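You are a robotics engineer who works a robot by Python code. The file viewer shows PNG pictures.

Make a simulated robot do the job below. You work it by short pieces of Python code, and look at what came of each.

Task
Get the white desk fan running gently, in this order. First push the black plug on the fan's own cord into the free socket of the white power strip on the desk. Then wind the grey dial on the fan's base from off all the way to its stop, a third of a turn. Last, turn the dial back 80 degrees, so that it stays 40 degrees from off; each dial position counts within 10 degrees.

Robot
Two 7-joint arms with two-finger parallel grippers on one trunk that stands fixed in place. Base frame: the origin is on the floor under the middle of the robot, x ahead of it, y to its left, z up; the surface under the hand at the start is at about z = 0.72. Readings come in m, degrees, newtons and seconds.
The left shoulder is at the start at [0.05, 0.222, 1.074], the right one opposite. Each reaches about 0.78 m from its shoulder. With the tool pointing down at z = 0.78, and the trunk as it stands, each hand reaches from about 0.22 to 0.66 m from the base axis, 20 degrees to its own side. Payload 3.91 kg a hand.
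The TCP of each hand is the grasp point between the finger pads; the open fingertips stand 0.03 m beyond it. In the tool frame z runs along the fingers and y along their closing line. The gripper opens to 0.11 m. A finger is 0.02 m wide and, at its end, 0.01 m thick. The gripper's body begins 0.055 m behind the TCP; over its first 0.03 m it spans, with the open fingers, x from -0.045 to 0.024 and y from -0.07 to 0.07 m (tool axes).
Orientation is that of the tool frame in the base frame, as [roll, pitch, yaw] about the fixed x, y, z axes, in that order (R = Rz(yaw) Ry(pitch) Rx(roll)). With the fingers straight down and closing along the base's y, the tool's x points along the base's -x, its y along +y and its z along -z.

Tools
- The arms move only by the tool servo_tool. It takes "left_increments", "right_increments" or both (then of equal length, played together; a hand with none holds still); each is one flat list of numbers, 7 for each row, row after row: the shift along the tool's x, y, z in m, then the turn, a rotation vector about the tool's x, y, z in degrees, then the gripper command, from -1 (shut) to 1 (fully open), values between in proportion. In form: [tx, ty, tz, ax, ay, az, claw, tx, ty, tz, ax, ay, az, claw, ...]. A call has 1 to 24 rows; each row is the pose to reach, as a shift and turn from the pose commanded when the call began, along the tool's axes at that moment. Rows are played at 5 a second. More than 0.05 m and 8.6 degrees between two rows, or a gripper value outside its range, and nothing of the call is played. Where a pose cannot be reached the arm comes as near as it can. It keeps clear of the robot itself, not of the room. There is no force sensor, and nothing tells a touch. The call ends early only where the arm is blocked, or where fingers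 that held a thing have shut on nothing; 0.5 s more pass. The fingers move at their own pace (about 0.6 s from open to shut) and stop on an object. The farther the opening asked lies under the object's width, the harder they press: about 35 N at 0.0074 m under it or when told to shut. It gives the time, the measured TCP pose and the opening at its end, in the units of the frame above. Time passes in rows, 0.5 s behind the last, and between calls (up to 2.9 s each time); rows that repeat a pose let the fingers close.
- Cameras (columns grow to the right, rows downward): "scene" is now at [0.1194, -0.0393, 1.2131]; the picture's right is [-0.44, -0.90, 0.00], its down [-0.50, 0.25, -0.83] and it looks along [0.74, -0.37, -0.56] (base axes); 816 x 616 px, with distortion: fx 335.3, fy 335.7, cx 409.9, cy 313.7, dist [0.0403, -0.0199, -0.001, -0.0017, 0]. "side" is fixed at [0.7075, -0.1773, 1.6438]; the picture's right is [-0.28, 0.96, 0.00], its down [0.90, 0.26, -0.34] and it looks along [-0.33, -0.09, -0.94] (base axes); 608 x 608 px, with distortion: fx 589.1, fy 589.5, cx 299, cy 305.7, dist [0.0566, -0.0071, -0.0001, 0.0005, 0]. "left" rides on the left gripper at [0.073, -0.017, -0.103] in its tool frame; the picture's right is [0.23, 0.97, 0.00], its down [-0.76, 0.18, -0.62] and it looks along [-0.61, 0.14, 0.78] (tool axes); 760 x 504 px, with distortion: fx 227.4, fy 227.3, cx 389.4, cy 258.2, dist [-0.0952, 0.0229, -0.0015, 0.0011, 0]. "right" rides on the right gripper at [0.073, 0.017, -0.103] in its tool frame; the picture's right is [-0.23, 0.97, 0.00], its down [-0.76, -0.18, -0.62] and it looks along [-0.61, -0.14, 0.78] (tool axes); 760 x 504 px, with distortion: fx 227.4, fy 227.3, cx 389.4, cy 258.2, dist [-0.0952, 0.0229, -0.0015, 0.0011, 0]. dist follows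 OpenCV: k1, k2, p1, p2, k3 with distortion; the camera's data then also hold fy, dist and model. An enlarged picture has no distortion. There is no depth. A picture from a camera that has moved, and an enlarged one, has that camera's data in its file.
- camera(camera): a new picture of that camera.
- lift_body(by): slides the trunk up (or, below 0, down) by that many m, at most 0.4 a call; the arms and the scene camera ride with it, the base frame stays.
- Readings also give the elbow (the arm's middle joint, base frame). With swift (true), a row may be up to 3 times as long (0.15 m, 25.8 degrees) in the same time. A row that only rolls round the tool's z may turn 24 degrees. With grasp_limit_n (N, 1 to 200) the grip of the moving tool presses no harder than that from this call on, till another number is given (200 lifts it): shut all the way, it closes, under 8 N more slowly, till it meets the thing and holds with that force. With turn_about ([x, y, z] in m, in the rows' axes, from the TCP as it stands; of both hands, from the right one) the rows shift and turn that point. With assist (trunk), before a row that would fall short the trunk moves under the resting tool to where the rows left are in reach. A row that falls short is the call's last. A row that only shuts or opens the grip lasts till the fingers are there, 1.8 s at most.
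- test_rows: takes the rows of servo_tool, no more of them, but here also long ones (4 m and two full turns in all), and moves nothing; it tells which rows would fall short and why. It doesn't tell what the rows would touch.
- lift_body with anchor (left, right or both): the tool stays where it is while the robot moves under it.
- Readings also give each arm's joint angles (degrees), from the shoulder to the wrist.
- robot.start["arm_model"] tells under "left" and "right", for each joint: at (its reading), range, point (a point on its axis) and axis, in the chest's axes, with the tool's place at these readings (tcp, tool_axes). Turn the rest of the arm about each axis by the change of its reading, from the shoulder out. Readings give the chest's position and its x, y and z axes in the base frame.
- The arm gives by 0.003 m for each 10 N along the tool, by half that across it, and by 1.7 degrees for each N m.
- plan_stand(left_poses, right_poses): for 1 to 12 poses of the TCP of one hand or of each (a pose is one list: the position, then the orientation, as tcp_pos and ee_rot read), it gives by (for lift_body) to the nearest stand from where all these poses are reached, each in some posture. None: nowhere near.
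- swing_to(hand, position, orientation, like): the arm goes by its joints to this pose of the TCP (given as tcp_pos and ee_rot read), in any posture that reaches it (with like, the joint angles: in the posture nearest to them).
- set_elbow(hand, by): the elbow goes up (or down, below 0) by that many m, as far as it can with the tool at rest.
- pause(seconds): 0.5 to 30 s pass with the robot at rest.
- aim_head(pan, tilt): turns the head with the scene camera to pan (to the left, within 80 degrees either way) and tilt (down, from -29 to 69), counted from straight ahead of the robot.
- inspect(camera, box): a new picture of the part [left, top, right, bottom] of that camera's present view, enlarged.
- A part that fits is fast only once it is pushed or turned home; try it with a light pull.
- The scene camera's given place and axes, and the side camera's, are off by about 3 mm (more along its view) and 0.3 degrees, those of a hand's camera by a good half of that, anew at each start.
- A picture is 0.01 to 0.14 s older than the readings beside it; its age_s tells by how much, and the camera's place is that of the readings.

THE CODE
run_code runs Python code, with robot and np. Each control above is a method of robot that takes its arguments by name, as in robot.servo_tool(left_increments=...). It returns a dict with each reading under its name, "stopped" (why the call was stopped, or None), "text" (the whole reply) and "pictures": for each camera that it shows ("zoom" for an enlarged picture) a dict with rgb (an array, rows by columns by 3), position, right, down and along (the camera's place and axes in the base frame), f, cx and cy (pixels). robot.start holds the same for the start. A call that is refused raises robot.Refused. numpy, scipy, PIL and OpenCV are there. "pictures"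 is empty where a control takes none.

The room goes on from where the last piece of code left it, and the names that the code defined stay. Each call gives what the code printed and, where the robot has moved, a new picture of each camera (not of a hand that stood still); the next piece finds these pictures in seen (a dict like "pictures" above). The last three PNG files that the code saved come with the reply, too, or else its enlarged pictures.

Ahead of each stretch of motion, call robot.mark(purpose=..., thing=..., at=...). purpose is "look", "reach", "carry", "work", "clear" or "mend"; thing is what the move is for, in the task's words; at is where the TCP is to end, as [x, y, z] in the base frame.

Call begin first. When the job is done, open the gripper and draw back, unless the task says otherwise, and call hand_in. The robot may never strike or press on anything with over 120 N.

Request:
begin()

```text
The code runs in /workdir/runs/start0.
time: 0.0
left_tcp_pos: [0.3399, -0.0282, 1.1072]
left_ee_rot: [180.0, 0.0, -179.9]
left_finger_gap: 0.11
left_joint angles: [112.8, 7.4, -72.5, 89.7, -66.1, 109.0, -90.0]
left_elbow: [0.3215, 0.2449, 1.196]
right_tcp_pos: [0.275, -0.3747, 1.0282]
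right_ee_rot: [180.0, 0.1, -180.0]
right_finger_gap: 0.1101
right_joint angles: [24.8, 120.6, -9.8, 124.4, 122.6, -88.3, 24.5]
right_elbow: [0.0053, -0.4806, 1.2175]
trunk travel left (down, up): [-0.316, 0.166]
chest position: [0.0001, -0.0006, 1.074]
chest axes: [[1.0, 0.0002, 0.0], [-0.0002, 1.0, 0.0], [0.0, 0.0, 1.0]]
head pan, tilt: [-26.4, 34.0]
at 0 s; pictures: scene, right, left, side
```

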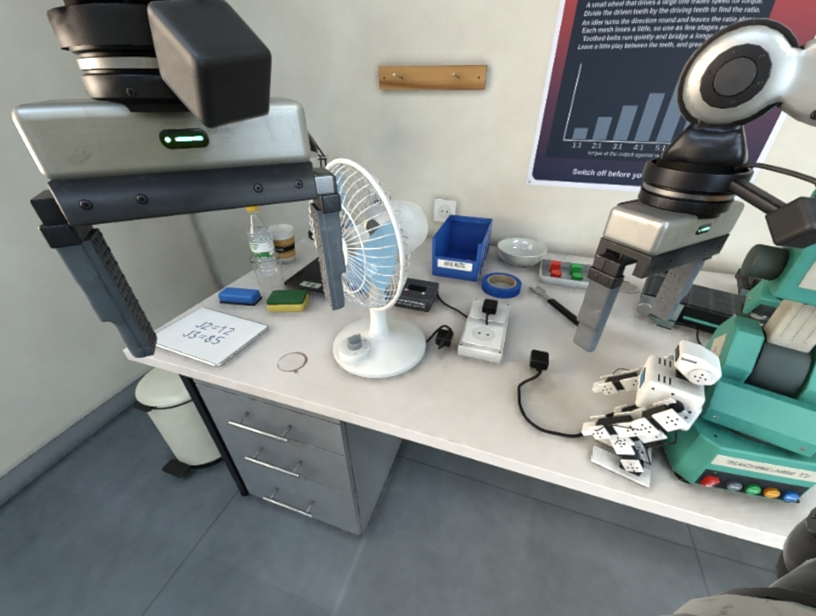

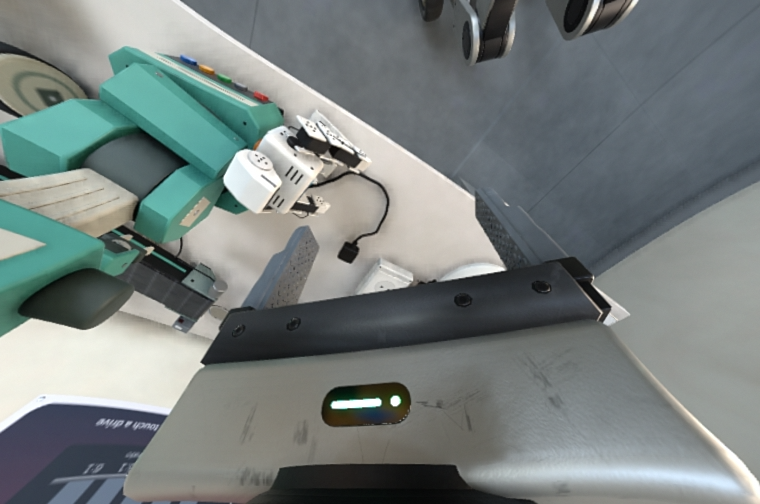

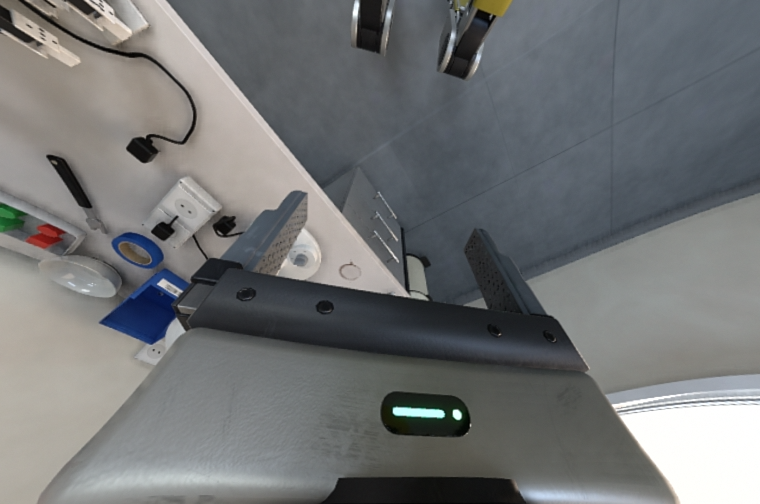

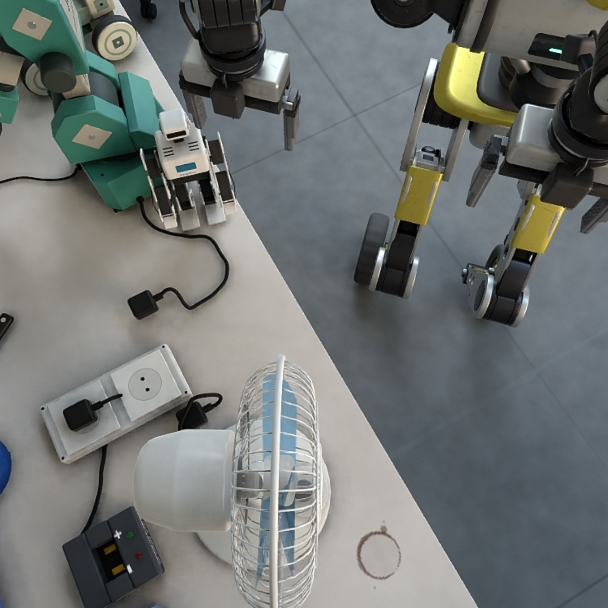

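```python
print(robot.start.keys())
print(robot.start['text'])
print(robot.start['arm_model'])
from PIL import Image
r=robot.inspect(camera='scene',box=[400,280,530,380]); p=r['pictures']['zoom']; Image.fromarray(p['rgb']).save('a.png'); print({k:v for k,v in p.items() if k!='rgb'}, p['rgb'].shape)
zs1=p
r=robot.inspect(camera='side',box=[110,330,240,460]); p=r['pictures']['zoom']; Image.fromarray(p['rgb']).save('b.png'); print({k:v for k,v in p.items() if k!='rgb'}, p['rgb'].shape)
zd1=p
r=robot.inspect(camera='scene',box=[320,300,440,390]); p=r['pictures']['zoom']; Image.fromarray(p['rgb']).save('c.png'); print({k:v for k,v in p.items() if k!='rgb'}, p['rgb'].shape)
zs2=p
```

```text
dict_keys(['stopped', 'text', 'time', 'left_tcp_pos', 'left_ee_rot', 'left_finger_gap', 'left_joint angles', 'left_elbow', 'right_tcp_pos', 'right_ee_rot', 'right_finger_gap', 'right_joint angles', 'right_elbow', 'trunk travel left (down, up)', 'chest position', 'chest axes', 'head pan, tilt', 'pictures', 'arm_model'])
time: 0.0
left_tcp_pos: [0.3399, -0.0282, 1.1072]
left_ee_rot: [180.0, 0.0, -179.9]
left_finger_gap: 0.11
left_joint angles: [112.8, 7.4, -72.5, 89.7, -66.1, 109.0, -90.0]
left_elbow: [0.3215, 0.2449, 1.196]
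right_tcp_pos: [0.275, -0.3747, 1.0282]
right_ee_rot: [180.0, 0.1, -180.0]
right_finger_gap: 0.1101
right_joint angles: [24.8, 120.6, -9.8, 124.4, 122.6, -88.3, 24.5]
right_elbow: [0.0053, -0.4806, 1.2175]
trunk travel left (down, up): [-0.316, 0.166]
chest position: [0.0001, -0.0006, 1.074]
chest axes: [[1.0, 0.0002, 0.0], [-0.0002, 1.0, 0.0], [0.0, 0.0, 1.0]]
head pan, tilt: [-26.4, 34.0]
{'left': {'at': [112.81, 7.36, -72.5, 89.74, -66.1, 109.03, -89.96], 'range': [[-66.0, 170.0], [-23.0, 147.0], [-147.0, 147.0], [2.0, 144.0], [-164.0, 164.0], [-115.0, 115.0], [-172.0, 172.0]], 'point': [[0.05, 0.1578, 0.0], [0.05, 0.2222, 0.0], [0.1316, 0.2337, 0.0343], [0.322, 0.2415, 0.1209], [0.3403, 0.157, 0.1586], [0.3403, -0.0281, 0.2225], [0.3403, -0.0281, 0.1675]], 'axis': [[0.0, -1.0, 0.0], [-0.3876, 0.0, 0.9218], [-0.9142, -0.1282, -0.3844], [0.4052, -0.2982, -0.8642], [-0.0002, 0.9453, -0.3263], [1.0, 0.0002, -0.0001], [0.0001, 0.0002, 1.0]], 'slides': [False, False, False, False, False, False, False], 'tcp': [0.3403, -0.0282, 0.0325], 'tool_axes': [[-1.0, -0.0008, 0.0001], [-0.0008, 1.0, -0.0002], [-0.0001, -0.0002, -1.0]]}, 'right': {'at': [24.84, 120.58, -9.83, 124.43, 122.64, -88.3, 24.52], 'range': [[-66.0, 170.0], [-23.0, 147.0], [-147.0, 147.0], [2.0, 144.0], [-164.0, 164.0], [-115.0, 115.0], [-172.0, 172.0]], 'point': [[0.05, -0.1578, 0.0], [0.05, -0.2222, 0.0], [0.0309, -0.2991, 0.0412], [0.0055, -0.4802, 0.143], [0.0966, -0.4571, 0.151], [0.2747, -0.3758, 0.1453], [0.2747, -0.3758, 0.0903]], 'axis': [[0.0, -1.0, 0.0], [-0.9075, 0.0, -0.4201], [-0.2137, -0.861, 0.4616], [-0.2015, 0.5012, 0.8415], [0.9092, 0.4152, -0.0296], [0.4154, -0.9096, 0.0003], [0.0002, -0.0003, -1.0]], 'slides': [False, False, False, False, False, False, False], 'tcp': [0.2747, -0.3758, -0.0447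], 'tool_axes': [[-1.0, -0.0005, -0.0002], [-0.0005, 1.0, -0.0003], [0.0002, -0.0003, -1.0]]}}
{'position': array([ 0.1194, -0.0393,  1.2131]), 'right': array([-0.4437, -0.8962,  0.    ]), 'down': array([-0.5013,  0.2482, -0.8289]), 'along': array([ 0.7428, -0.3678, -0.5594]), 'f': 2055.4, 'cx': 71.3, 'cy': 206.1, 'age_s': 0.097} (612, 816, 3)
{'position': array([ 0.7075, -0.1773,  1.6438]), 'right': array([-0.2764,  0.961 ,  0.    ]), 'down': array([ 0.903 ,  0.2598, -0.3422]), 'along': array([-0.3289, -0.0946, -0.9396]), 'f': 2768.0, 'cx': 883.6, 'cy': -113.8, 'age_s': 0.079} (608, 608, 3)
{'position': array([ 0.1194, -0.0393,  1.2131]), 'right': array([-0.4437, -0.8962,  0.    ]), 'down': array([-0.5013,  0.2482, -0.8289]), 'along': array([ 0.7428, -0.3678, -0.5594]), 'f': 2285.8, 'cx': 610.4, 'cy': 93.1, 'age_s': 0.097} (612, 816, 3)
at 0 s; pictures: a.png, b.png, c.png
```

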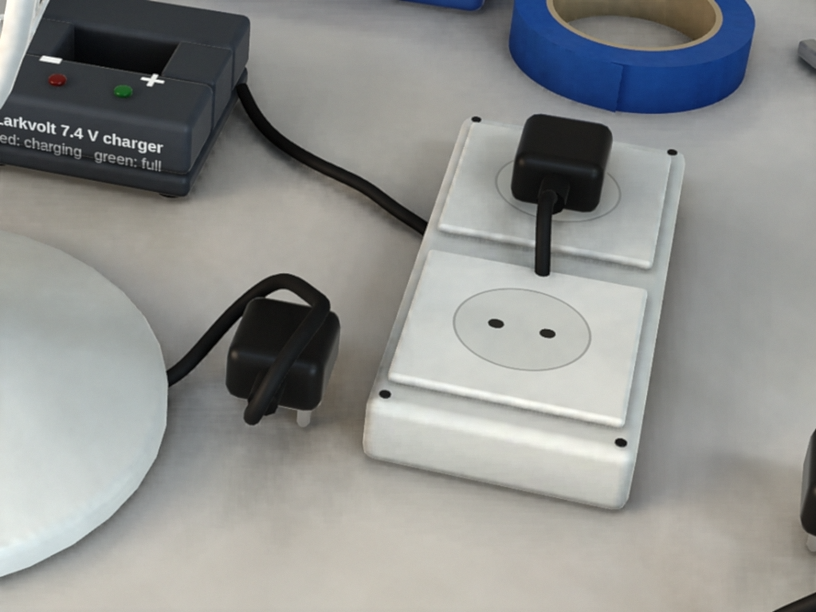

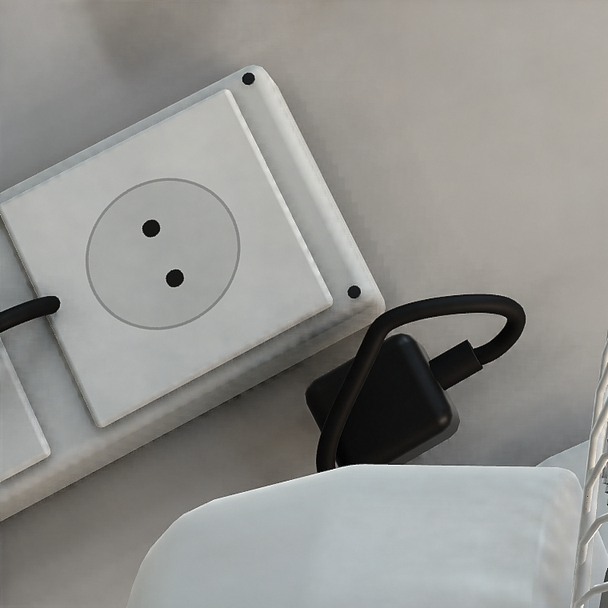

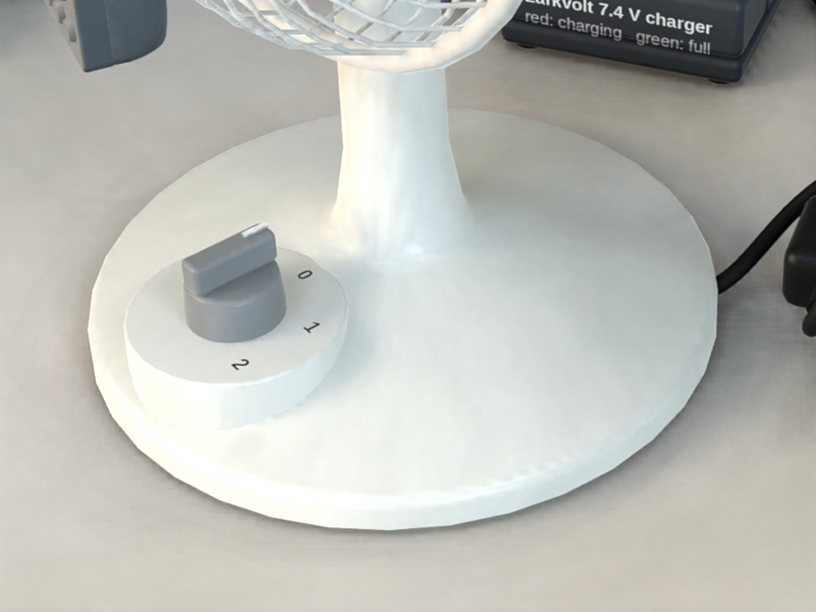

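```python
def Z(cam,box,name):
    r=robot.inspect(camera=cam,box=box); p=r['pictures']['zoom']; Image.fromarray(p['rgb']).save(name); return p
zs3=Z('scene',[420,315,468,355],'a.png')
zd3=Z('side',[165,380,235,450],'b.png')
zl1=Z('left',[140,170,260,260],'c.png')
for p in (zs3,zd3,zl1): print({k:v for k,v in p.items() if k!='rgb'}, p['rgb'].shape)
print({k:v for k,v in robot.start['pictures']['left'].items() if k!='rgb'})
```

```text
{'position': array([ 0.1194, -0.0393,  1.2131]), 'right': array([-0.4437, -0.8962,  0.    ]), 'down': array([-0.5013,  0.2482, -0.8289]), 'along': array([ 0.7428, -0.3678, -0.5594]), 'f': 5095.5, 'cx': -109.8, 'cy': -17.3, 'age_s': 0.097} (612, 816, 3)
{'position': array([ 0.7075, -0.1773,  1.6438]), 'right': array([-0.2764,  0.961 ,  0.    ]), 'down': array([ 0.903 ,  0.2598, -0.3422]), 'along': array([-0.3289, -0.0946, -0.9396]), 'f': 5134.6, 'cx': 1163.7, 'cy': -644.4, 'age_s': 0.079} (608, 608, 3)
{'position': array([ 0.27  , -0.0441,  1.2099]), 'right': array([-0.2291,  0.9734, -0.0014]), 'down': array([0.7613, 0.1801, 0.6229]), 'along': array([ 0.6066,  0.1417, -0.7822]), 'f': 1152.7, 'cx': 1419.5, 'cy': 491.7, 'age_s': 0.087} (505, 760, 3)
{'position': array([ 0.27  , -0.0441,  1.2099]), 'right': array([-0.2291,  0.9734, -0.0014]), 'down': array([0.7613, 0.1801, 0.6229]), 'along': array([ 0.6066,  0.1417, -0.7822]), 'f': 227.4, 'cx': 389.4, 'cy': 258.2, 'fy': 227.3, 'dist': array([-0.0952,  0.0229, -0.0015,  0.0011,  0.    ]), 'model': 'radial', 'age_s': 0.087}
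at 0 s; pictures: a.png, b.png, c.png
```

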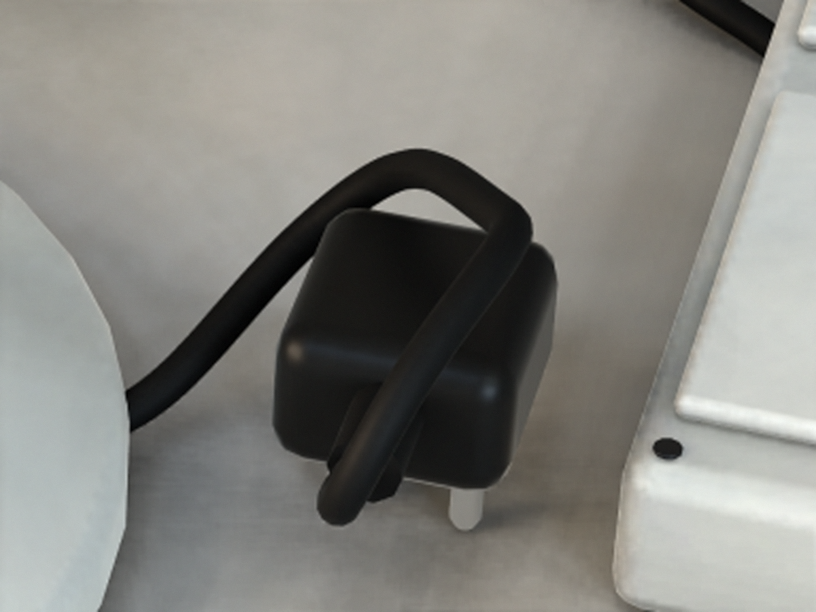

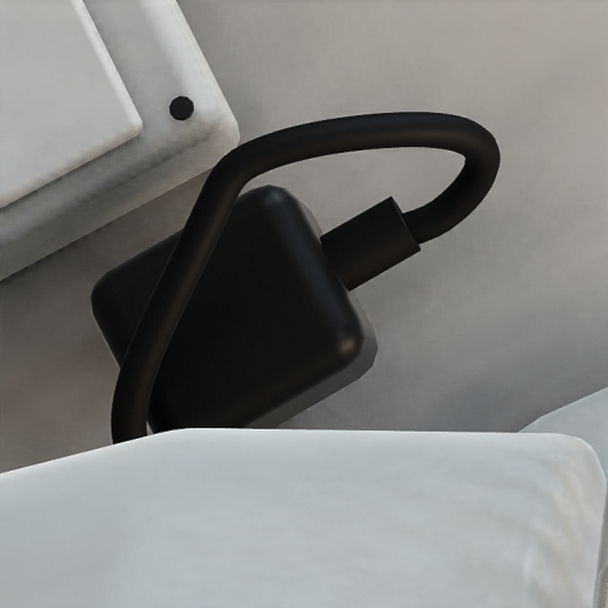

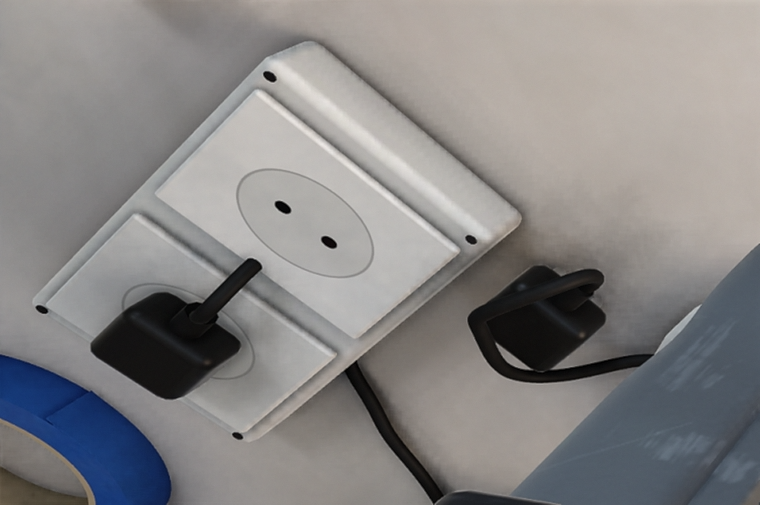

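```python
import cv2
from scipy.spatial.transform import Rotation as Rot
np.set_printoptions(precision=4,suppress=True,linewidth=150)
def ray(p,u,v):
    if 'dist' in p:
        K=np.array([[p['f'],0,p['cx']],[0,p['fy'],p['cy']],[0,0,1]])
        x,y=cv2.undistortPointsIter(np.array([[[u,v]]],float),K,np.array(p['dist']),None,None,(3,100,1e-9))[0,0]
    else: x,y=(u-p['cx'])/p['f'],(v-p['cy'])/p['f']
    d=x*np.array(p['right'])+y*np.array(p['down'])+np.array(p['along'])
    return np.array(p['position']),d/np.linalg.norm(d)
def tri(*obs):
    A=np.zeros((3,3));b=np.zeros(3);rs=[ray(*o) for o in obs]
    for o,d in rs:
        M=np.eye(3)-np.outer(d,d);A+=M;b+=M@o
    x=np.linalg.solve(A,b)
    return x,np.array([np.linalg.norm(np.cross(x-o,d)) for o,d in rs])
def onz(p,u,v,z):
    o,d=ray(p,u,v);return o+d*(z-o[2])/d[2]
def proj(p,X):
    X=np.atleast_2d(X)-np.array(p['position'])
    c=np.stack([X@np.array(p['right']),X@np.array(p['down']),X@np.array(p['along'])],1)
    if 'dist' in p:
        K=np.array([[p['f'],0,p['cx']],[0,p['fy'],p['cy']],[0,0,1]])
        return cv2.projectPoints(c,np.zeros(3),np.zeros(3),K,np.array(p['dist']))[0][:,0]
    return np.stack([c[:,0]/c[:,2]*p['f']+p['cx'],c[:,1]/c[:,2]*p['f']+p['cy']],1)
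def blob(p,u,v,r=14,th=None):
    g=p['rgb'].astype(float).mean(2);u=int(u);v=int(v)
    w=g[v-r:v+r+1,u-r:u+r+1]
    if th is None: th=(w.min()+np.median(w))/2
    m=(w<th).astype(np.uint8)
    n,l=cv2.connectedComponents(m); k=l[r,r]
    ys,xs=np.nonzero(l==k) if k>0 else np.nonzero(m)
    return (p,u-r+xs.mean(),v-r+ys.mean())
F={'holeL':[(zs1,496,323),(zd1,175,278),(zl1,329,242)],
'holeR':[(zs1,547,333),(zd1,151,228),(zl1,283,207)],
'scrL':[(zs1,385,394),(zd1,354,292),(zl1,471,239)],
'scrR':[(zs1,621,442),(zd1,248,78),(zl1,270,76)]}
for k,o in F.items():
    o=[blob(*a) for a in o];F[k]=o
    print(k,[np.round(a[1:],1) for a in o],*tri(*o)); print('    ',tri(o[0],o[1]),tri(o[1],o[2]))
print(tri(blob(zs1,476,119,8),blob(zl1,238,436,8)),tri(blob(zs1,672,152,8),blob(zl1,41,309,8)))
```

```text
holeL [array([495.6, 323. ]), array([174.4, 277.8]), array([328.6, 241.7])] [ 0.5921 -0.4485  0.7562] [0.003  0.0025 0.0033]
     (array([ 0.5909, -0.4495,  0.7536]), array([0.0019, 0.0019])) (array([ 0.5921, -0.4474,  0.7609]), array([0.0019, 0.0019]))
holeR [array([547., 333.]), array([150.7, 227.9]), array([282.4, 206.8])] [ 0.5789 -0.4619  0.7562] [0.003  0.0025 0.0033]
     (array([ 0.5777, -0.4629,  0.7536]), array([0.0019, 0.0019])) (array([ 0.5789, -0.4607,  0.7609]), array([0.0019, 0.0019]))
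scrL [array([384.5, 393.6]), array([353.7, 291.6]), array([470.7, 239.2])] [ 0.5797 -0.392   0.7522] [0.0029 0.0025 0.0032]
     (array([ 0.5785, -0.3928,  0.7497]), array([0.0019, 0.0019])) (array([ 0.5797, -0.3912,  0.7569]), array([0.0019, 0.0019]))
scrR [array([620.5, 442.1]), array([247.9,  78.4]), array([269.3,  76.1])] [ 0.5217 -0.4505  0.7519] [0.0029 0.0026 0.0032]
     (array([ 0.5204, -0.4514,  0.7496]), array([0.002, 0.002])) (array([ 0.522 , -0.4494,  0.7566]), array([0.0019, 0.0019]))
(array([ 0.7435, -0.5522,  0.731 ]), array([0.0019, 0.0019])) (array([ 0.6807, -0.6106,  0.7331]), array([0.002, 0.002]))
at 0 s; pictures: none, as the robot has not moved
```

```python
zs4=Z('scene',[270,145,470,390],'a.png')
zd4=Z('side',[110,340,378,608],'b.png')
zl2=Z('left',[260,220,340,290],'c.png')
for p in (zs4,zd4,zl2): print({k:v for k,v in p.items() if k!='rgb'}, p['rgb'].shape)
```

```text
{'position': array([ 0.1194, -0.0393,  1.2131]), 'right': array([-0.4437, -0.8962,  0.    ]), 'down': array([-0.5013,  0.2482, -0.8289]), 'along': array([ 0.7428, -0.3678, -0.5594]), 'f': 845.2, 'cx': 506.9, 'cy': 420.1, 'age_s': 0.097} (612, 816, 3)
{'position': array([ 0.7075, -0.1773,  1.6438]), 'right': array([-0.2764,  0.961 ,  0.    ]), 'down': array([ 0.903 ,  0.2598, -0.3422]), 'along': array([-0.3289, -0.0946, -0.9396]), 'f': 1342.0, 'cx': 428.1, 'cy': -74.2, 'age_s': 0.079} (608, 608, 3)
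{'position': array([ 0.27  , -0.0441,  1.2099]), 'right': array([-0.2291,  0.9734, -0.0014]), 'down': array([0.7613, 0.1801, 0.6229]), 'along': array([ 0.6066,  0.1417, -0.7822]), 'f': 1582.3, 'cx': 1019.0, 'cy': 274.1, 'age_s': 0.087} (505, 760, 3)
at 0 s; pictures: a.png, b.png, c.png
```

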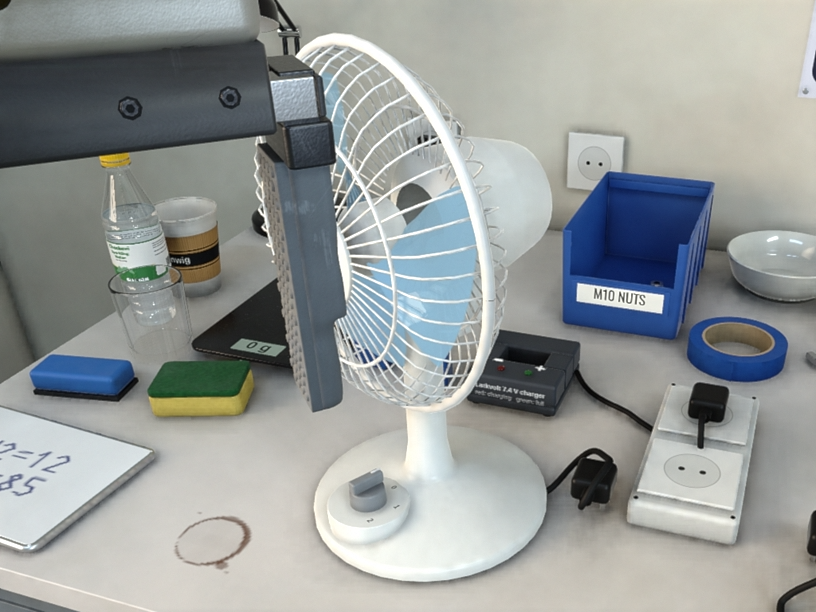

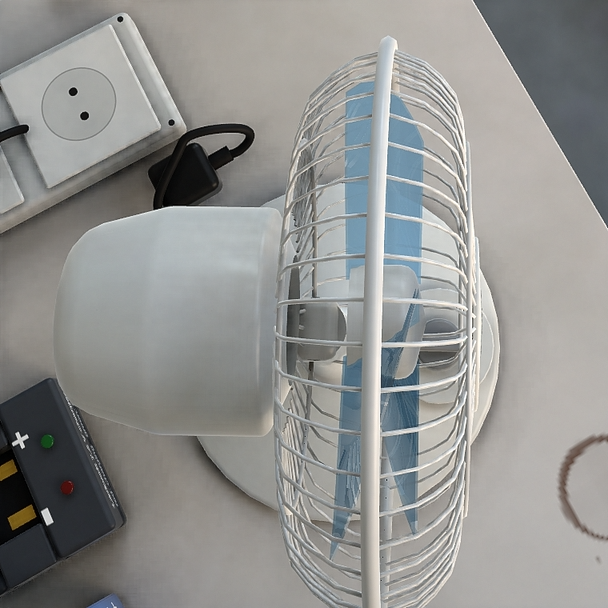

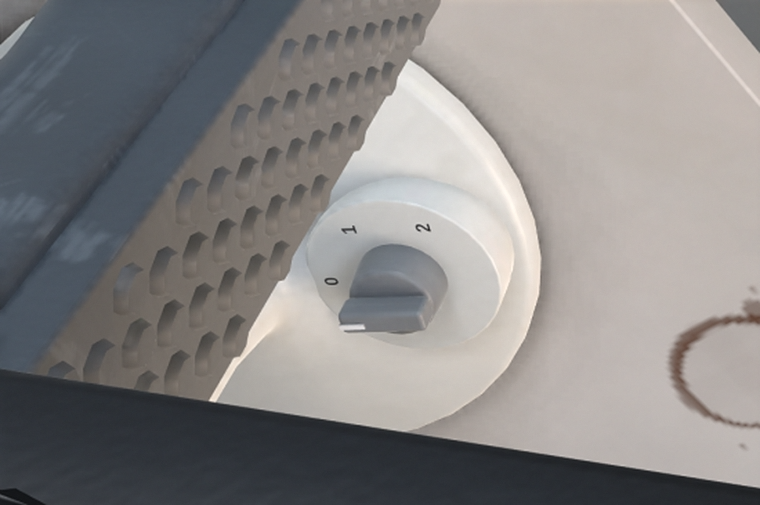

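```python
zs5=Z('scene',[332,325,380,365],'a.png')
zd5=Z('side',[275,460,335,520],'b.png')
zl3=Z('left',[283,243,323,277],'c.png')
for k,o in {'0':[(zs2,305,274),(zl2,331,281)],'1':[(zs2,312,327),(zl2,349,230)],'2':[(zs2,240,364),(zl2,423,228)],'mark':[(zs2,255,230),(zl2,352,327)]}.items():
    print(k,tri(*o))
```

```text
0 (array([ 0.7013, -0.2142,  0.7362]), array([0.0006, 0.0006]))
1 (array([ 0.6745, -0.2068,  0.7361]), array([0.0006, 0.0006]))
2 (array([ 0.6668, -0.1798,  0.7366]), array([0.0005, 0.0005]))
mark (array([ 0.6993, -0.1983,  0.7615]), array([0.0006, 0.0006]))
at 0 s; pictures: a.png, b.png, c.png
```

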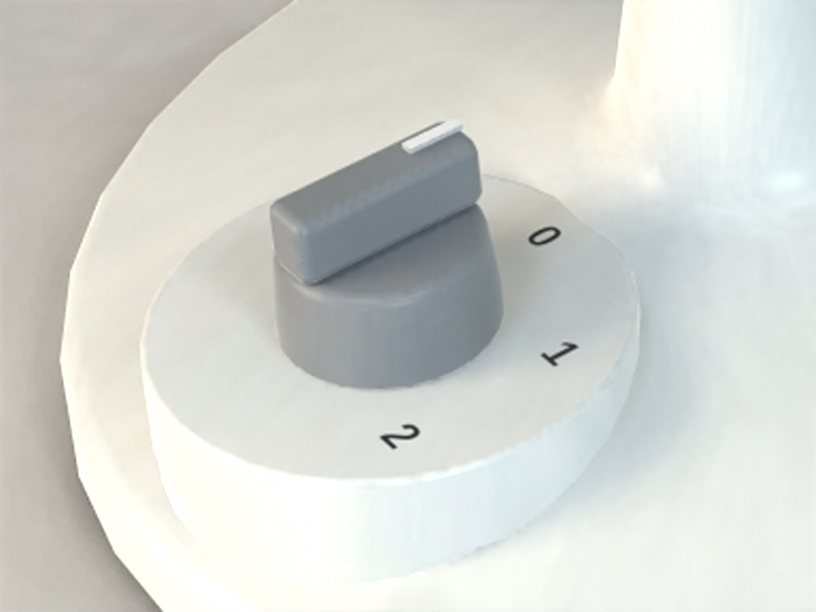

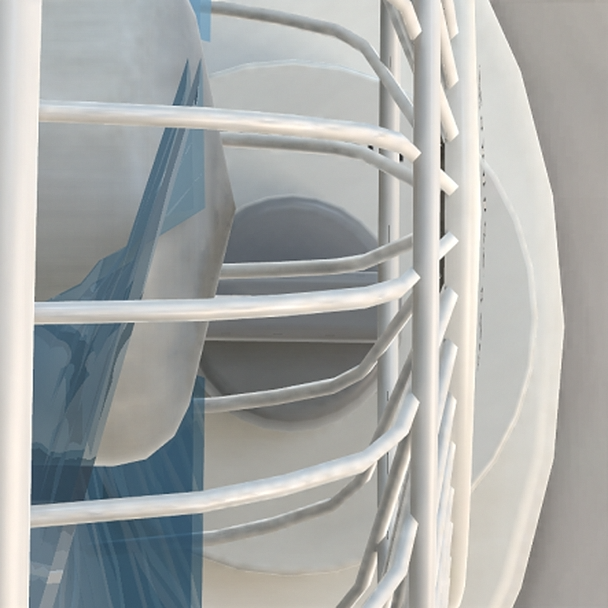

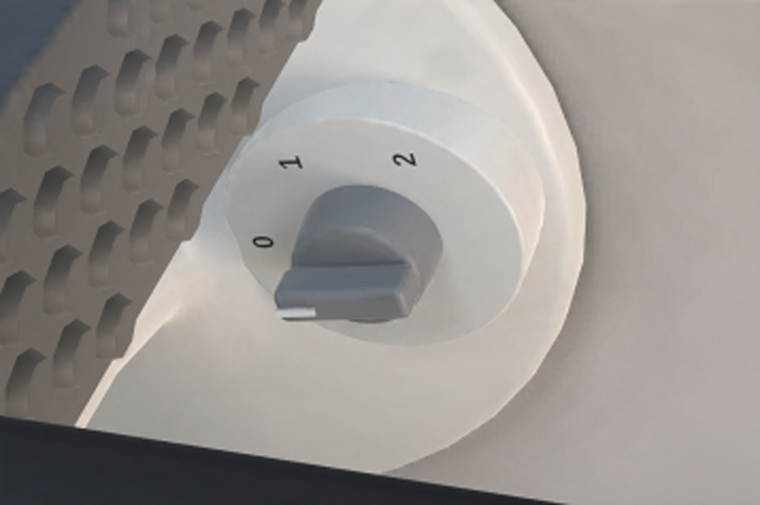

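```python
from scipy.optimize import least_squares
print('dial base',tri((zs5,388,312),(zd5,300,312),(zl3,367,254)),tri((zs5,388,312),(zd5,300,312)))
print('dial top',tri((zs5,372,168),(zd5,300,318),(zl3,345,308)),tri((zs5,372,168),(zd5,300,318)))
obs={k:list(v) for k,v in F.items()}
obs['scrFL']=[blob(zs1,476,119,8),blob(zl1,238,436,8)]
obs['scrFR']=[blob(zs1,672,152,8),blob(zl1,41,309,8)]
obs['0']=[(zs5,544,236),(zl3,262,242)]
obs['1']=[(zs5,561,353),(zl3,291,162)]
obs['2']=[(zs5,400,436),(zl3,404,159)]
obs['dialbase']=[(zs5,388,312),(zd5,300,312),(zl3,367,254)]
obs['red']=[(zs1,57,80),(zd4,67,488)]
obs['green']=[(zs1,123,91),(zd4,47,441)]
zd6=Z('side',[30,390,130,490],'a.png')
zd7=Z('side',[340,510,420,590],'b.png')
zs7=Z('scene',[268,343,318,381],'c.png')
```

```text
dial base (array([ 0.667 , -0.18  ,  0.7644]), array([0.0044, 0.0015, 0.0051])) (array([ 0.6658, -0.1803,  0.7596]), array([0.0008, 0.0008]))
dial top (array([ 0.6683, -0.1798,  0.7858]), array([0.0021, 0.0011, 0.0028])) (array([ 0.6676, -0.1804,  0.7837]), array([0.0003, 0.0003]))
at 0 s; pictures: a.png, b.png, c.png
```

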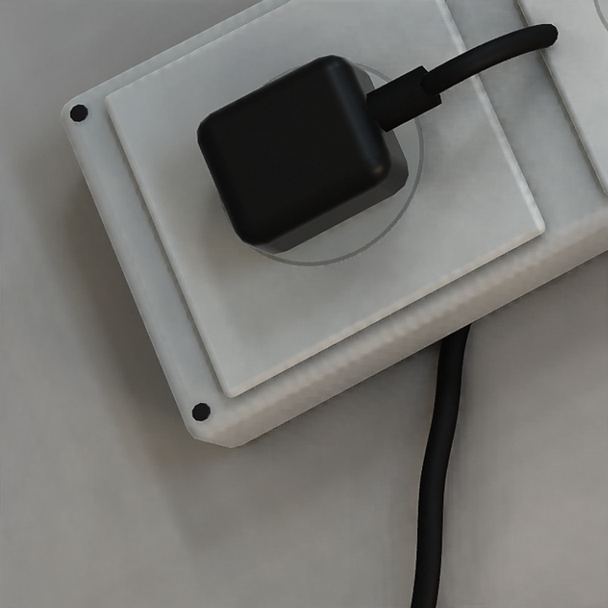

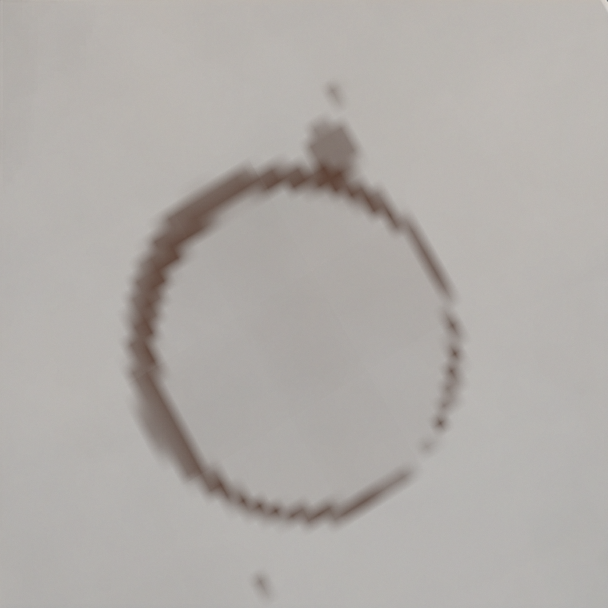

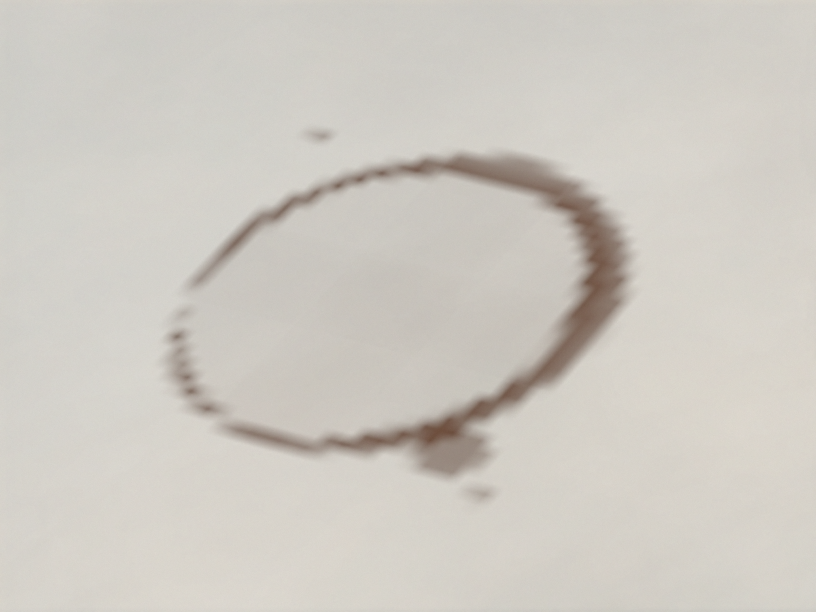

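```python
obs['scrFL'].append(blob(zd6,201,411)); obs['scrFR'].append(blob(zd6,79,113))
obs['st1']=[(zd7,334,93),(zs7,480,493)]
obs['st2']=[(zd7,262,584),(zs7,318,134)]
zl4=Z('left',[330,255,372,287],'a.png')
zr1=Z('right',[325,230,445,300],'b.png')
zs8=Z('scene',[515,338,565,378],'c.png')
```

```text
at 0 s; pictures: a.png, b.png, c.png
```

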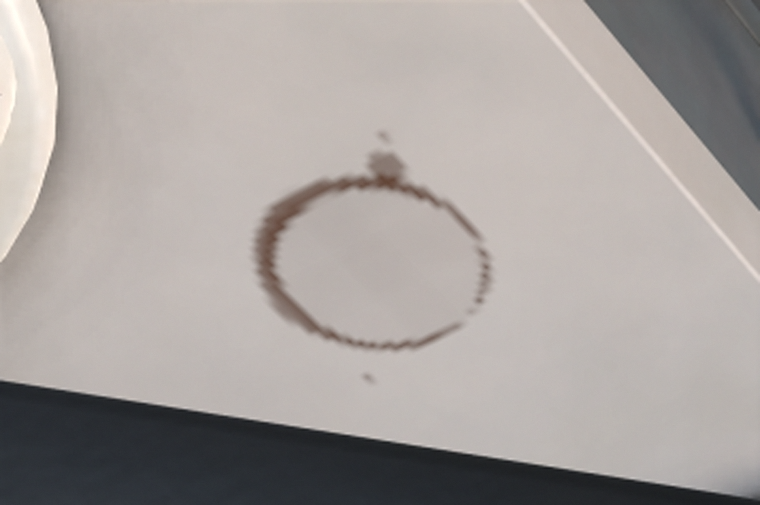

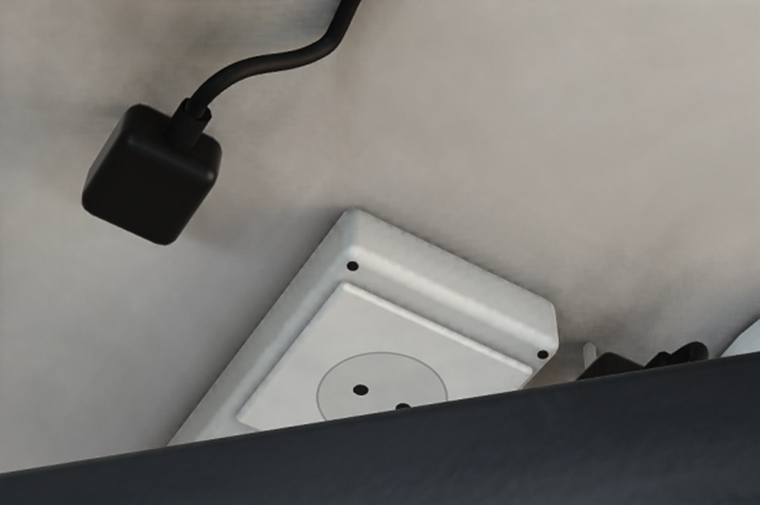

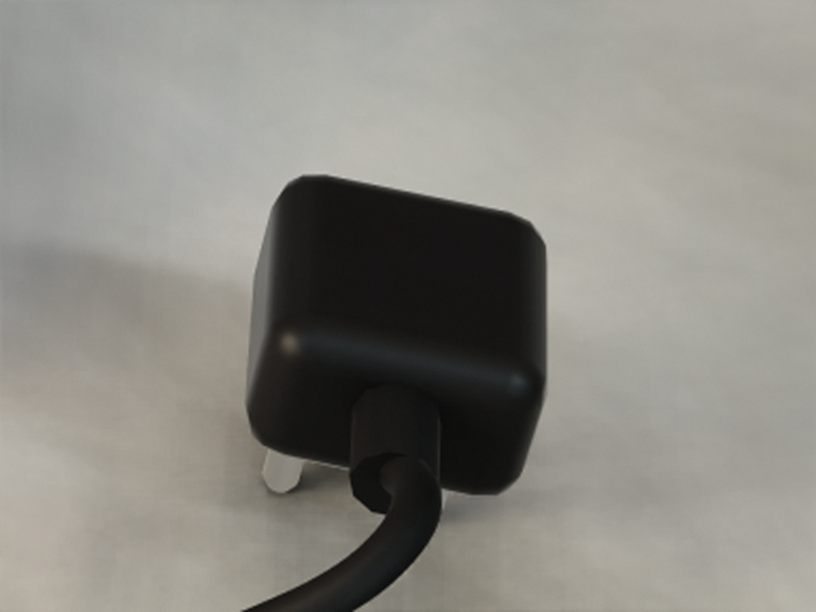

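```python
obs['st1'].append((zl4,383,136)); obs['st2'].append((zl4,368,378))
obs['scrR'].append(blob(zr1,352,266,10)); obs['scrL'].append(blob(zr1,543,355,8)); obs['holeR'].append(blob(zr1,360,390,12))
obs.pop('dialbase')
camkeys={'scene':np.array(zs1['position']),'side':np.array(zd1['position']),'left':np.array(zl1['position']),'right':np.array(zr1['position'])}
def camof(p):
    if 'cam' in p: return p['cam']
    return min(camkeys,key=lambda k:np.linalg.norm(camkeys[k]-p['position']))
CN=['scene','side','left','right']
def corr(p,c):
    c=c[camof(p)]
    R=np.stack([p['right'],p['down'],p['along']],1); R2=R@Rot.from_rotvec(c[3:]).as_matrix()
    q=dict(p);q['position']=np.array(p['position'])+R@c[:3];q['right'],q['down'],q['along']=R2.T;q['cam']=camof(p)
    return q
def BA(obs):
    keys=list(obs)
    x0=np.concatenate([np.zeros(24)]+[tri(*obs[k])[0] for k in keys])
    sig={'scene':1,'side':1,'left':.6,'right':.6}
    def f(x):
        c={n:x[6*i:6*i+6] for i,n in enumerate(CN)};r=[]
        for n in CN: r+=list(c[n]/(sig[n]*np.array([.002,.002,.003,.0035,.0035,.0035])))
        P={k:x[24+3*i:27+3*i] for i,k in enumerate(keys)}
        for k in keys:
            for p,u,v in obs[k]:
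                r+=list((proj(corr(p,c),P[k])[0]-[u,v])/(3 if k in('red','green') else 1.0))
        for grp in (['scrL','scrR','scrFL','scrFR'],['0','1','2'],['st1','st2'],['holeL','holeR']):
            for k in grp[1:]: r.append((P[k][2]-P[grp[0]][2])/.0002)
        return np.array(r)
    s=least_squares(f,x0,x_scale=0.001);x=s.x
    return {n:x[6*i:6*i+6] for i,n in enumerate(CN)},{k:x[24+3*i:27+3*i] for i,k in enumerate(keys)},s
C,P,s=BA(obs)
print(s.cost);print(s.fun.round(1))
for k in C: print(k,C[k][:3],np.degrees(C[k][3:]))
for k in P: print(k,P[k])
```

```text
6.376261261760966
[ 0.3 -0.5 -0.6  0.1  0.2 -0.3  0.   0.5 -0.6 -0.9 -0.2  0.3 -0.1 -1.4  0.1  1.3  0.1  1.2  0.6  0.7  0.1 -0.6  0.5 -0.2  0.2 -0.   0.1  0.1  0.
  0.   0.3 -0.1 -0.   0.1  0.1 -0.1  0.2  0.1  0.3 -0.2  0.2  0.2  0.1  0.1 -0.1 -0.3  0.2 -0.2  0.2 -0.2  0.1 -0.1  0.2  0.4 -0.1  0.1 -0.1 -0.2
 -0.   0.1 -0.3  0.3  0.1 -0.2 -0.2 -0.1  0.2 -0.3  0.5 -0.2 -0.6  0.4 -1.1  0.1  0.2  0.   0.3  0.1 -0.   0.  -0.1 -0.   0.  -0.   0.   0.   0.1
 -0.2  0.  -0.2  0.1 -0.  -0.1  0.1  0.   0.2  0.1 -0.1 -0.2  0.   0.1  0.   0.   0.2 -0. ]
scene [ 0.0006 -0.001  -0.0018] [ 0.0131  0.0401 -0.057 ]
side [ 0.      0.001  -0.0018] [-0.1868 -0.0454  0.0686]
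left [-0.0002 -0.0017  0.0001] [0.158  0.0125 0.1432]
right [0.0007 0.0009 0.0002] [-0.0732  0.0628 -0.0207]
holeL [ 0.5941 -0.4518  0.7517]
holeR [ 0.5808 -0.4652  0.7517]
scrL [ 0.5817 -0.3948  0.7477]
scrR [ 0.5231 -0.4536  0.7476]
scrFL [ 0.7218 -0.5347  0.7477]
scrFR [ 0.6632 -0.5933  0.7477]
0 [ 0.6786 -0.2079  0.7554]
1 [ 0.6527 -0.2008  0.7554]
2 [ 0.6458 -0.175   0.7554]
red [ 0.8131 -0.377   0.7601]
green [ 0.7915 -0.3983  0.7605]
st1 [ 0.6771 -0.058   0.7197]
st2 [ 0.7648 -0.0512  0.7197]
at 0 s; pictures: none, as the robot has not moved
```

```python
def K(p): return corr(p,C)
from scipy.spatial import ConvexHull
from PIL import ImageDraw
def sph(n=200):
    i=np.arange(n)+.5;ph=np.arccos(1-2*i/n);th=np.pi*(1+5**.5)*i
    return np.stack([np.cos(th)*np.sin(ph),np.sin(th)*np.sin(ph),np.cos(ph)],1)
SP=sph(400)
def rbox(c,R,h,r):
    cs=np.array([[i,j,k] for i in(-1,1) for j in(-1,1) for k in(-1,1)])*(np.array(h)-r)
    return (cs[:,None]+r*SP[None]).reshape(-1,3)@R.T+c
def hulld(uv,pts):
    H=ConvexHull(uv);return (np.array(pts)@H.equations[:,:2].T+H.equations[:,2]).max(1)
sil=[(K(zs3),[(274,400),(277,350),(300,290),(322,238),(350,209),(420,217),(470,227),(548,250),(557,290),(549,350),(530,415),(510,472),(490,488),(430,482),(300,458),(280,440)]),
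(K(zd3),[(91,295),(100,275),(140,254),(180,232),(268,185),(300,203),(320,232),(365,312),(378,347),(360,378),(320,402),(285,422),(100,330),(115,360)]),
(K(zl1),[(540,265),(520,277),(500,295),(606,318),(585,340),(560,362),(542,371),(515,355),(500,342)])]
def fp(x):
    R=Rot.from_euler('z',x[3]).as_matrix();B=rbox(x[:3],R,x[4:7],x[7])
    return np.concatenate([hulld(proj(p,B),pts) for p,pts in sil])
s=least_squares(fp,[.61,-.365,.75,np.radians(-45),.017,.017,.012,.004],x_scale=[.001]*3+[.02]+[.001]*4,diff_step=1e-4);print(s.x,np.degrees(s.x[3]),s.fun.round(1))
plugx=s.x
print('pin',onz(K(zs3),464,523,.7217),onz(K(zr1),589,347,.7217),tri((K(zs3),464,520),(K(zr1),589,347)))
print('relief end',tri((K(zs3),364,470),(K(zd3),408,223)))
# cord
cs=[(130,412),(180,375),(230,305),(290,245),(350,195),(415,167),(470,190),(513,222),(490,275),(440,340),(400,400),(365,455),(340,505)]
cd=[(128,440),(135,375),(165,305),(200,235),(228,172),(280,146),(350,132),(430,128),(475,145),(480,175),(455,208),(415,228)]
cl=[(655,360),(620,363),(580,372),(540,377),(505,370),(485,345),(477,318),(510,303),(550,288),(580,277),(598,278),(590,292)]
def dens(c,n=30):
    c=np.array(c,float);return np.concatenate([np.linspace(a,b,n) for a,b in zip(c[:-1],c[1:])])
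for u,v in cd:
    best=min(((tri((K(zd3),u,v),(K(zs3),*q))) for q in dens(cs,10)),key=lambda t:t[1][0]+ 0.0003*np.linalg.norm(dens(cl)-proj(K(zl1),t[0]),axis=1).min())
    print((u,v),best)
```

```text
[ 0.6154 -0.3727  0.7499 -0.7592  0.02    0.0179  0.0116  0.0059] -43.497641720239976 [-0.5 -0.2 -0.  -1.3  0.3  1.3  0.4  1.   1.2 -0.1  1.9  1.6  0.3 -1.5  0.2 -1.5 -0.9  1.4 -1.3 -1.9 -0.7 -1.3  0.2  2.2  1.3  0.6  1.4  1.3 -0.6
 -0.1 -1.2 -2.4 -3.2 -0.3 -1.   0.4 -0.2 -1.1 -2.5]
pin [ 0.6059 -0.3773  0.7217] [ 0.6076 -0.3784  0.7217] (array([ 0.6078, -0.3784,  0.7209]), array([0.0004, 0.0004]))
relief end (array([ 0.5907, -0.3488,  0.7535]), array([0.0002, 0.0002]))
(128, 440) (array([ 0.64  , -0.3807,  0.7613]), array([0.0002, 0.0002]))
(135, 375) (array([ 0.6301, -0.3814,  0.77  ]), array([0.0001, 0.0001]))
(165, 305) (array([ 0.6182, -0.379 ,  0.7762]), array([0.0002, 0.0002]))
(200, 235) (array([ 0.606 , -0.3763,  0.7818]), array([0.0001, 0.0001]))
(228, 172) (array([ 0.5953, -0.3741,  0.785 ]), array([0.0004, 0.0004]))
(280, 146) (array([ 0.59  , -0.3652,  0.796 ]), array([0.0001, 0.0001]))
(350, 132) (array([ 0.5828, -0.3573,  0.7833]), array([0., 0.]))
(430, 128) (array([ 0.5775, -0.3458,  0.7779]), array([0.0002, 0.0002]))
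(475, 145) (array([ 0.5767, -0.3391,  0.768 ]), array([0., 0.]))
(480, 175) (array([ 0.5801, -0.3387,  0.7615]), array([0.0009, 0.0009]))
(455, 208) (array([ 0.5858, -0.3419,  0.7532]), array([0.0003, 0.0003]))
(415, 228) (array([ 0.591 , -0.3474,  0.7515]), array([0.0002, 0.0002]))
at 0 s; pictures: none, as the robot has not moved
```

```python
rim_s=[(305,48),(335,39),(380,56),(420,95),(455,155),(478,220),(489,290),(485,340),(468,385),(440,405),(420,406)]
rim_d=[(388,42),(381,120),(376,220),(373,320),(372,420),(372,520),(373,600)]
def rimpts(x,n=720):
    c=x[:3];a=np.array([np.cos(x[3])*np.cos(x[5]),np.sin(x[3])*np.cos(x[5]),np.sin(x[5])]);e1=np.cross([0,0,1],a);e1/=np.linalg.norm(e1);e2=np.cross(a,e1)
    t=np.linspace(0,2*np.pi,n)[:,None];return c+x[4]*(np.cos(t)*e1+np.sin(t)*e2)
def pd(uv,pts):
    pts=np.array(pts,float);a=uv[:-1];b=uv[1:];d=b-a
    t=np.clip(((pts[:,None]-a)*d).sum(2)/(d*d).sum(1),0,1)
    return np.linalg.norm(pts[:,None]-(a+t[...,None]*d),axis=2).min(1)
s=least_squares(lambda x:np.concatenate([pd(proj(K(zs4),rimpts(x)),rim_s),pd(proj(K(zd4),rimpts(x)),rim_d),[proj(K(zd4),rimpts(x))[:,1].min()-45]]),[.68,-.21,.96,np.radians(105),.13,0],x_scale=[.01,.01,.01,.1,.01,.1])
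print(s.x,np.degrees(s.x[[3,5]]),s.fun.round(1)); rimx=s.x
fa=np.array([np.cos(rimx[3]),np.sin(rimx[3]),0]); fe=np.cross([0,0,1],fa); fc=rimx[:3]
def ff(X): X=np.array(X)-fc; return np.array([X@fa,X@fe,X[2]+fc[2]])
print('dial in fan frame',ff([.6717,-.1821,.7554]))
for uv in [(55,320),(65,260),(95,225),(165,207),(275,208),(275,433),(160,433),(95,412),(320,80),(297,140),(283,230),(445,78),(468,145),(480,260),(484,320)]:
    print(uv,ff(onz(K(zd4),*uv,fc[2])))
print('base',[ff(onz(K(zd4),*uv,.728)) for uv in [(500,340),(198,440),(240,490),(270,200),(470,440)]])
print('plug',ff(plugx[:3]))
print('dial top',tri((K(zs5),372,168),(K(zd5),300,318),(K(zl3),345,308)))
print('mark',tri((K(zs5),432,135),(K(zl3),297,314)))
```

```text
[ 0.6786 -0.2092  0.9845  1.8287  0.1312 -0.0138] [104.7795  -0.7886] [2.5 1.2 2.1 0.8 0.8 0.7 0.7 2.  1.3 0.2 0.9 3.5 1.6 2.  1.4 0.5 2.5 2.1 0.4]
dial in fan frame [ 0.0279 -0.0002  0.7554]
(55, 320) [-0.1547 -0.0015  0.9845]
(65, 260) [-0.1531  0.0263  0.9845]
(95, 225) [-0.1404  0.0431  0.9845]
(165, 207) [-0.1073  0.0524  0.9845]
(275, 208) [-0.0537  0.053   0.9845]
(275, 433) [-0.0476 -0.0493  0.9845]
(160, 433) [-0.1005 -0.0504  0.9845]
(95, 412) [-0.1314 -0.0419  0.9845]
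(320, 80) [-0.0349  0.117   0.9845]
(297, 140) [-0.0448  0.0865  0.9845]
(283, 230) [-0.0492  0.0426  0.9845]
(445, 78) [0.0279 0.1194 0.9845]
(468, 145) [0.0398 0.0858 0.9845]
(480, 260) [0.0462 0.0305 0.9845]
(484, 320) [0.0483 0.0028 0.9845]
base [array([0.0685, 0.0062, 0.728 ]), array([-0.124, -0.059,  0.728]), array([-0.0952, -0.0879,  0.728 ]), array([-0.0874,  0.0935,  0.728 ]), array([ 0.0496, -0.0553,  0.728 ])]
plug [-0.142   0.1029  0.7499]
dial top (array([ 0.6716, -0.1811,  0.7812]), array([0.001 , 0.0008, 0.0004]))
mark (array([ 0.6765, -0.1922,  0.7802]), array([0.0002, 0.0002]))
at 0 s; pictures: none, as the robot has not moved
```

```python
zs9=Z('scene',[520,0,816,360],'a.png')
zd9=Z('side',[150,0,330,180],'b.png')
zd10=Z('side',[430,60,608,250],'c.png')
```

```text
at 0 s; pictures: a.png, b.png, c.png
```

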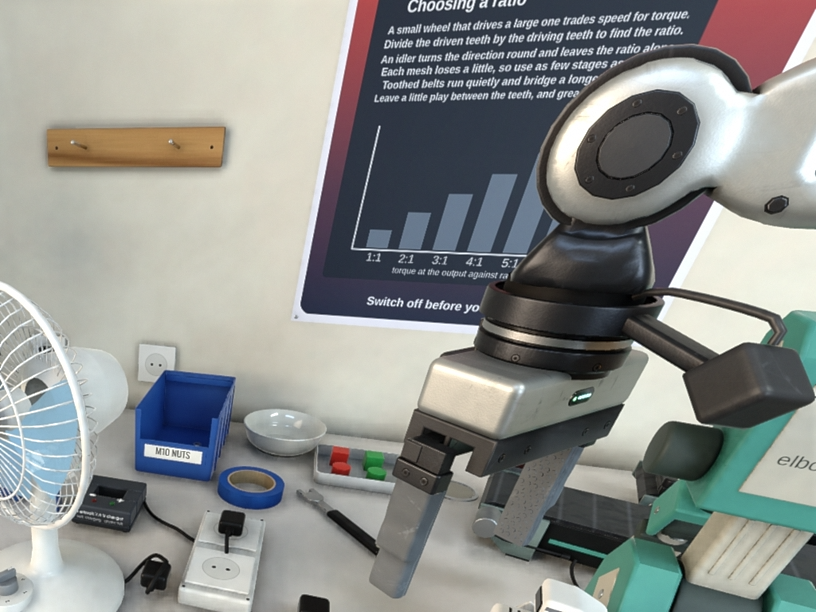

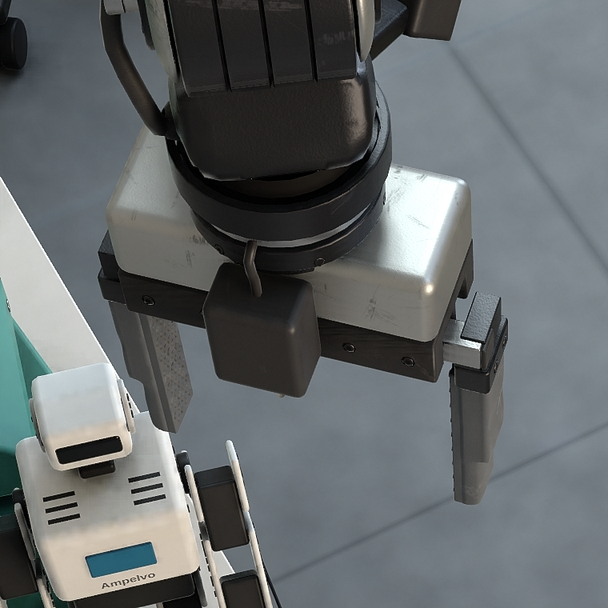

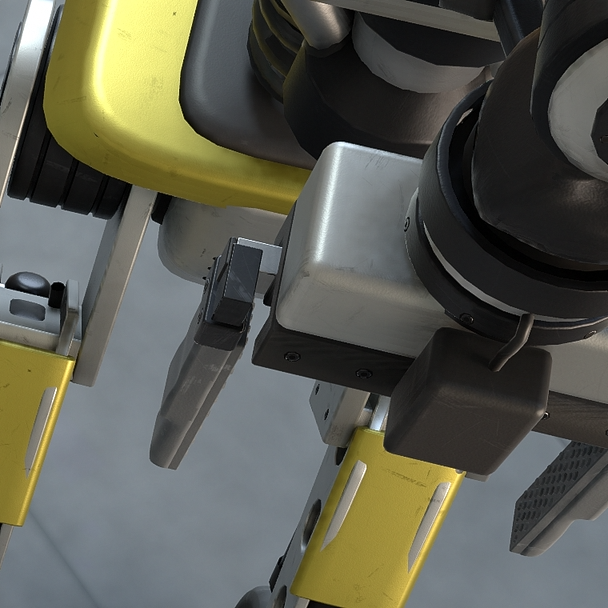

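```python
def Rof(e): return Rot.from_euler('xyz',e,degrees=True).as_matrix()
def eul(R): return Rot.from_matrix(R).as_euler('xyz',degrees=True)
st=robot.start
pR=np.array(st['right_tcp_pos']);RR=Rof(st['right_ee_rot'])
def boxe(lo,hi):
    E=[]
    for ax in range(3):
        for i in (0,1):
            for j in (0,1):
                a=np.zeros(3);b=np.zeros(3);o=[k for k in range(3) if k!=ax]
                a[o[0]]=b[o[0]]=(lo,hi)[i][o[0]];a[o[1]]=b[o[1]]=(lo,hi)[j][o[1]];a[ax]=lo[ax];b[ax]=hi[ax];E.append(np.linspace(a,b,12))
    return E
def circ(r,z):
    t=np.linspace(0,2*np.pi,40);return np.stack([r*np.cos(t),r*np.sin(t),z+0*t],1)
CAMR=np.array([[-0.23,0.97,0],[-0.76,-0.18,-0.62],[-0.61,-0.14,0.78]]).T;CAMP=np.array([.073,.017,-.103])
def hand(gap):
    E=[];g=gap/2
    for s_ in(-1,1):
        E+=boxe([-.01,s_*g,0],[.01,s_*(g+.01),.03])+boxe([-.01,s_*g,-.065],[.01,s_*(g+.015),0])
    E+=boxe([-.024,-.062,-.098],[.024,.062,-.052])
    E+=boxe([-.048,-.018,-.103],[-.024,.018,-.06])
    E+=[circ(.036,-.1),circ(.039,-.125),circ(.03,-.15)]
    E+=[e@CAMR.T+CAMP for e in boxe([-.021,-.021,-.024],[.021,.021,0])]
    return E
def draw(p,E,name,col=(255,0,0)):
    im=Image.fromarray(p['rgb']).convert('RGB');d=ImageDraw.Draw(im)
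    for e in E:
        uv=proj(p,e)
        if len(uv)==1: d.ellipse([uv[0,0]-2,uv[0,1]-2,uv[0,0]+2,uv[0,1]+2],outline=col)
        else: d.line([tuple(a) for a in uv],fill=col)
    im.save(name)
E=[e@RR.T+pR for e in hand(.11)]
w=pR+[0,0,.19];ax=np.array([.4154,-.9096,0]);e1=np.cross(ax,[0,0,1]);Rw=np.stack([e1,[0,0,1],ax],1)
E+=[circ(.036,z)@Rw.T+w for z in(-.036,.036)]
draw(K(zs9),E,'a.png');draw(K(zd9),E,'b.png')
draw(K(st['pictures']['side']),E,'c.png')
```

```text
at 0 s; pictures: a.png, b.png, c.png
```

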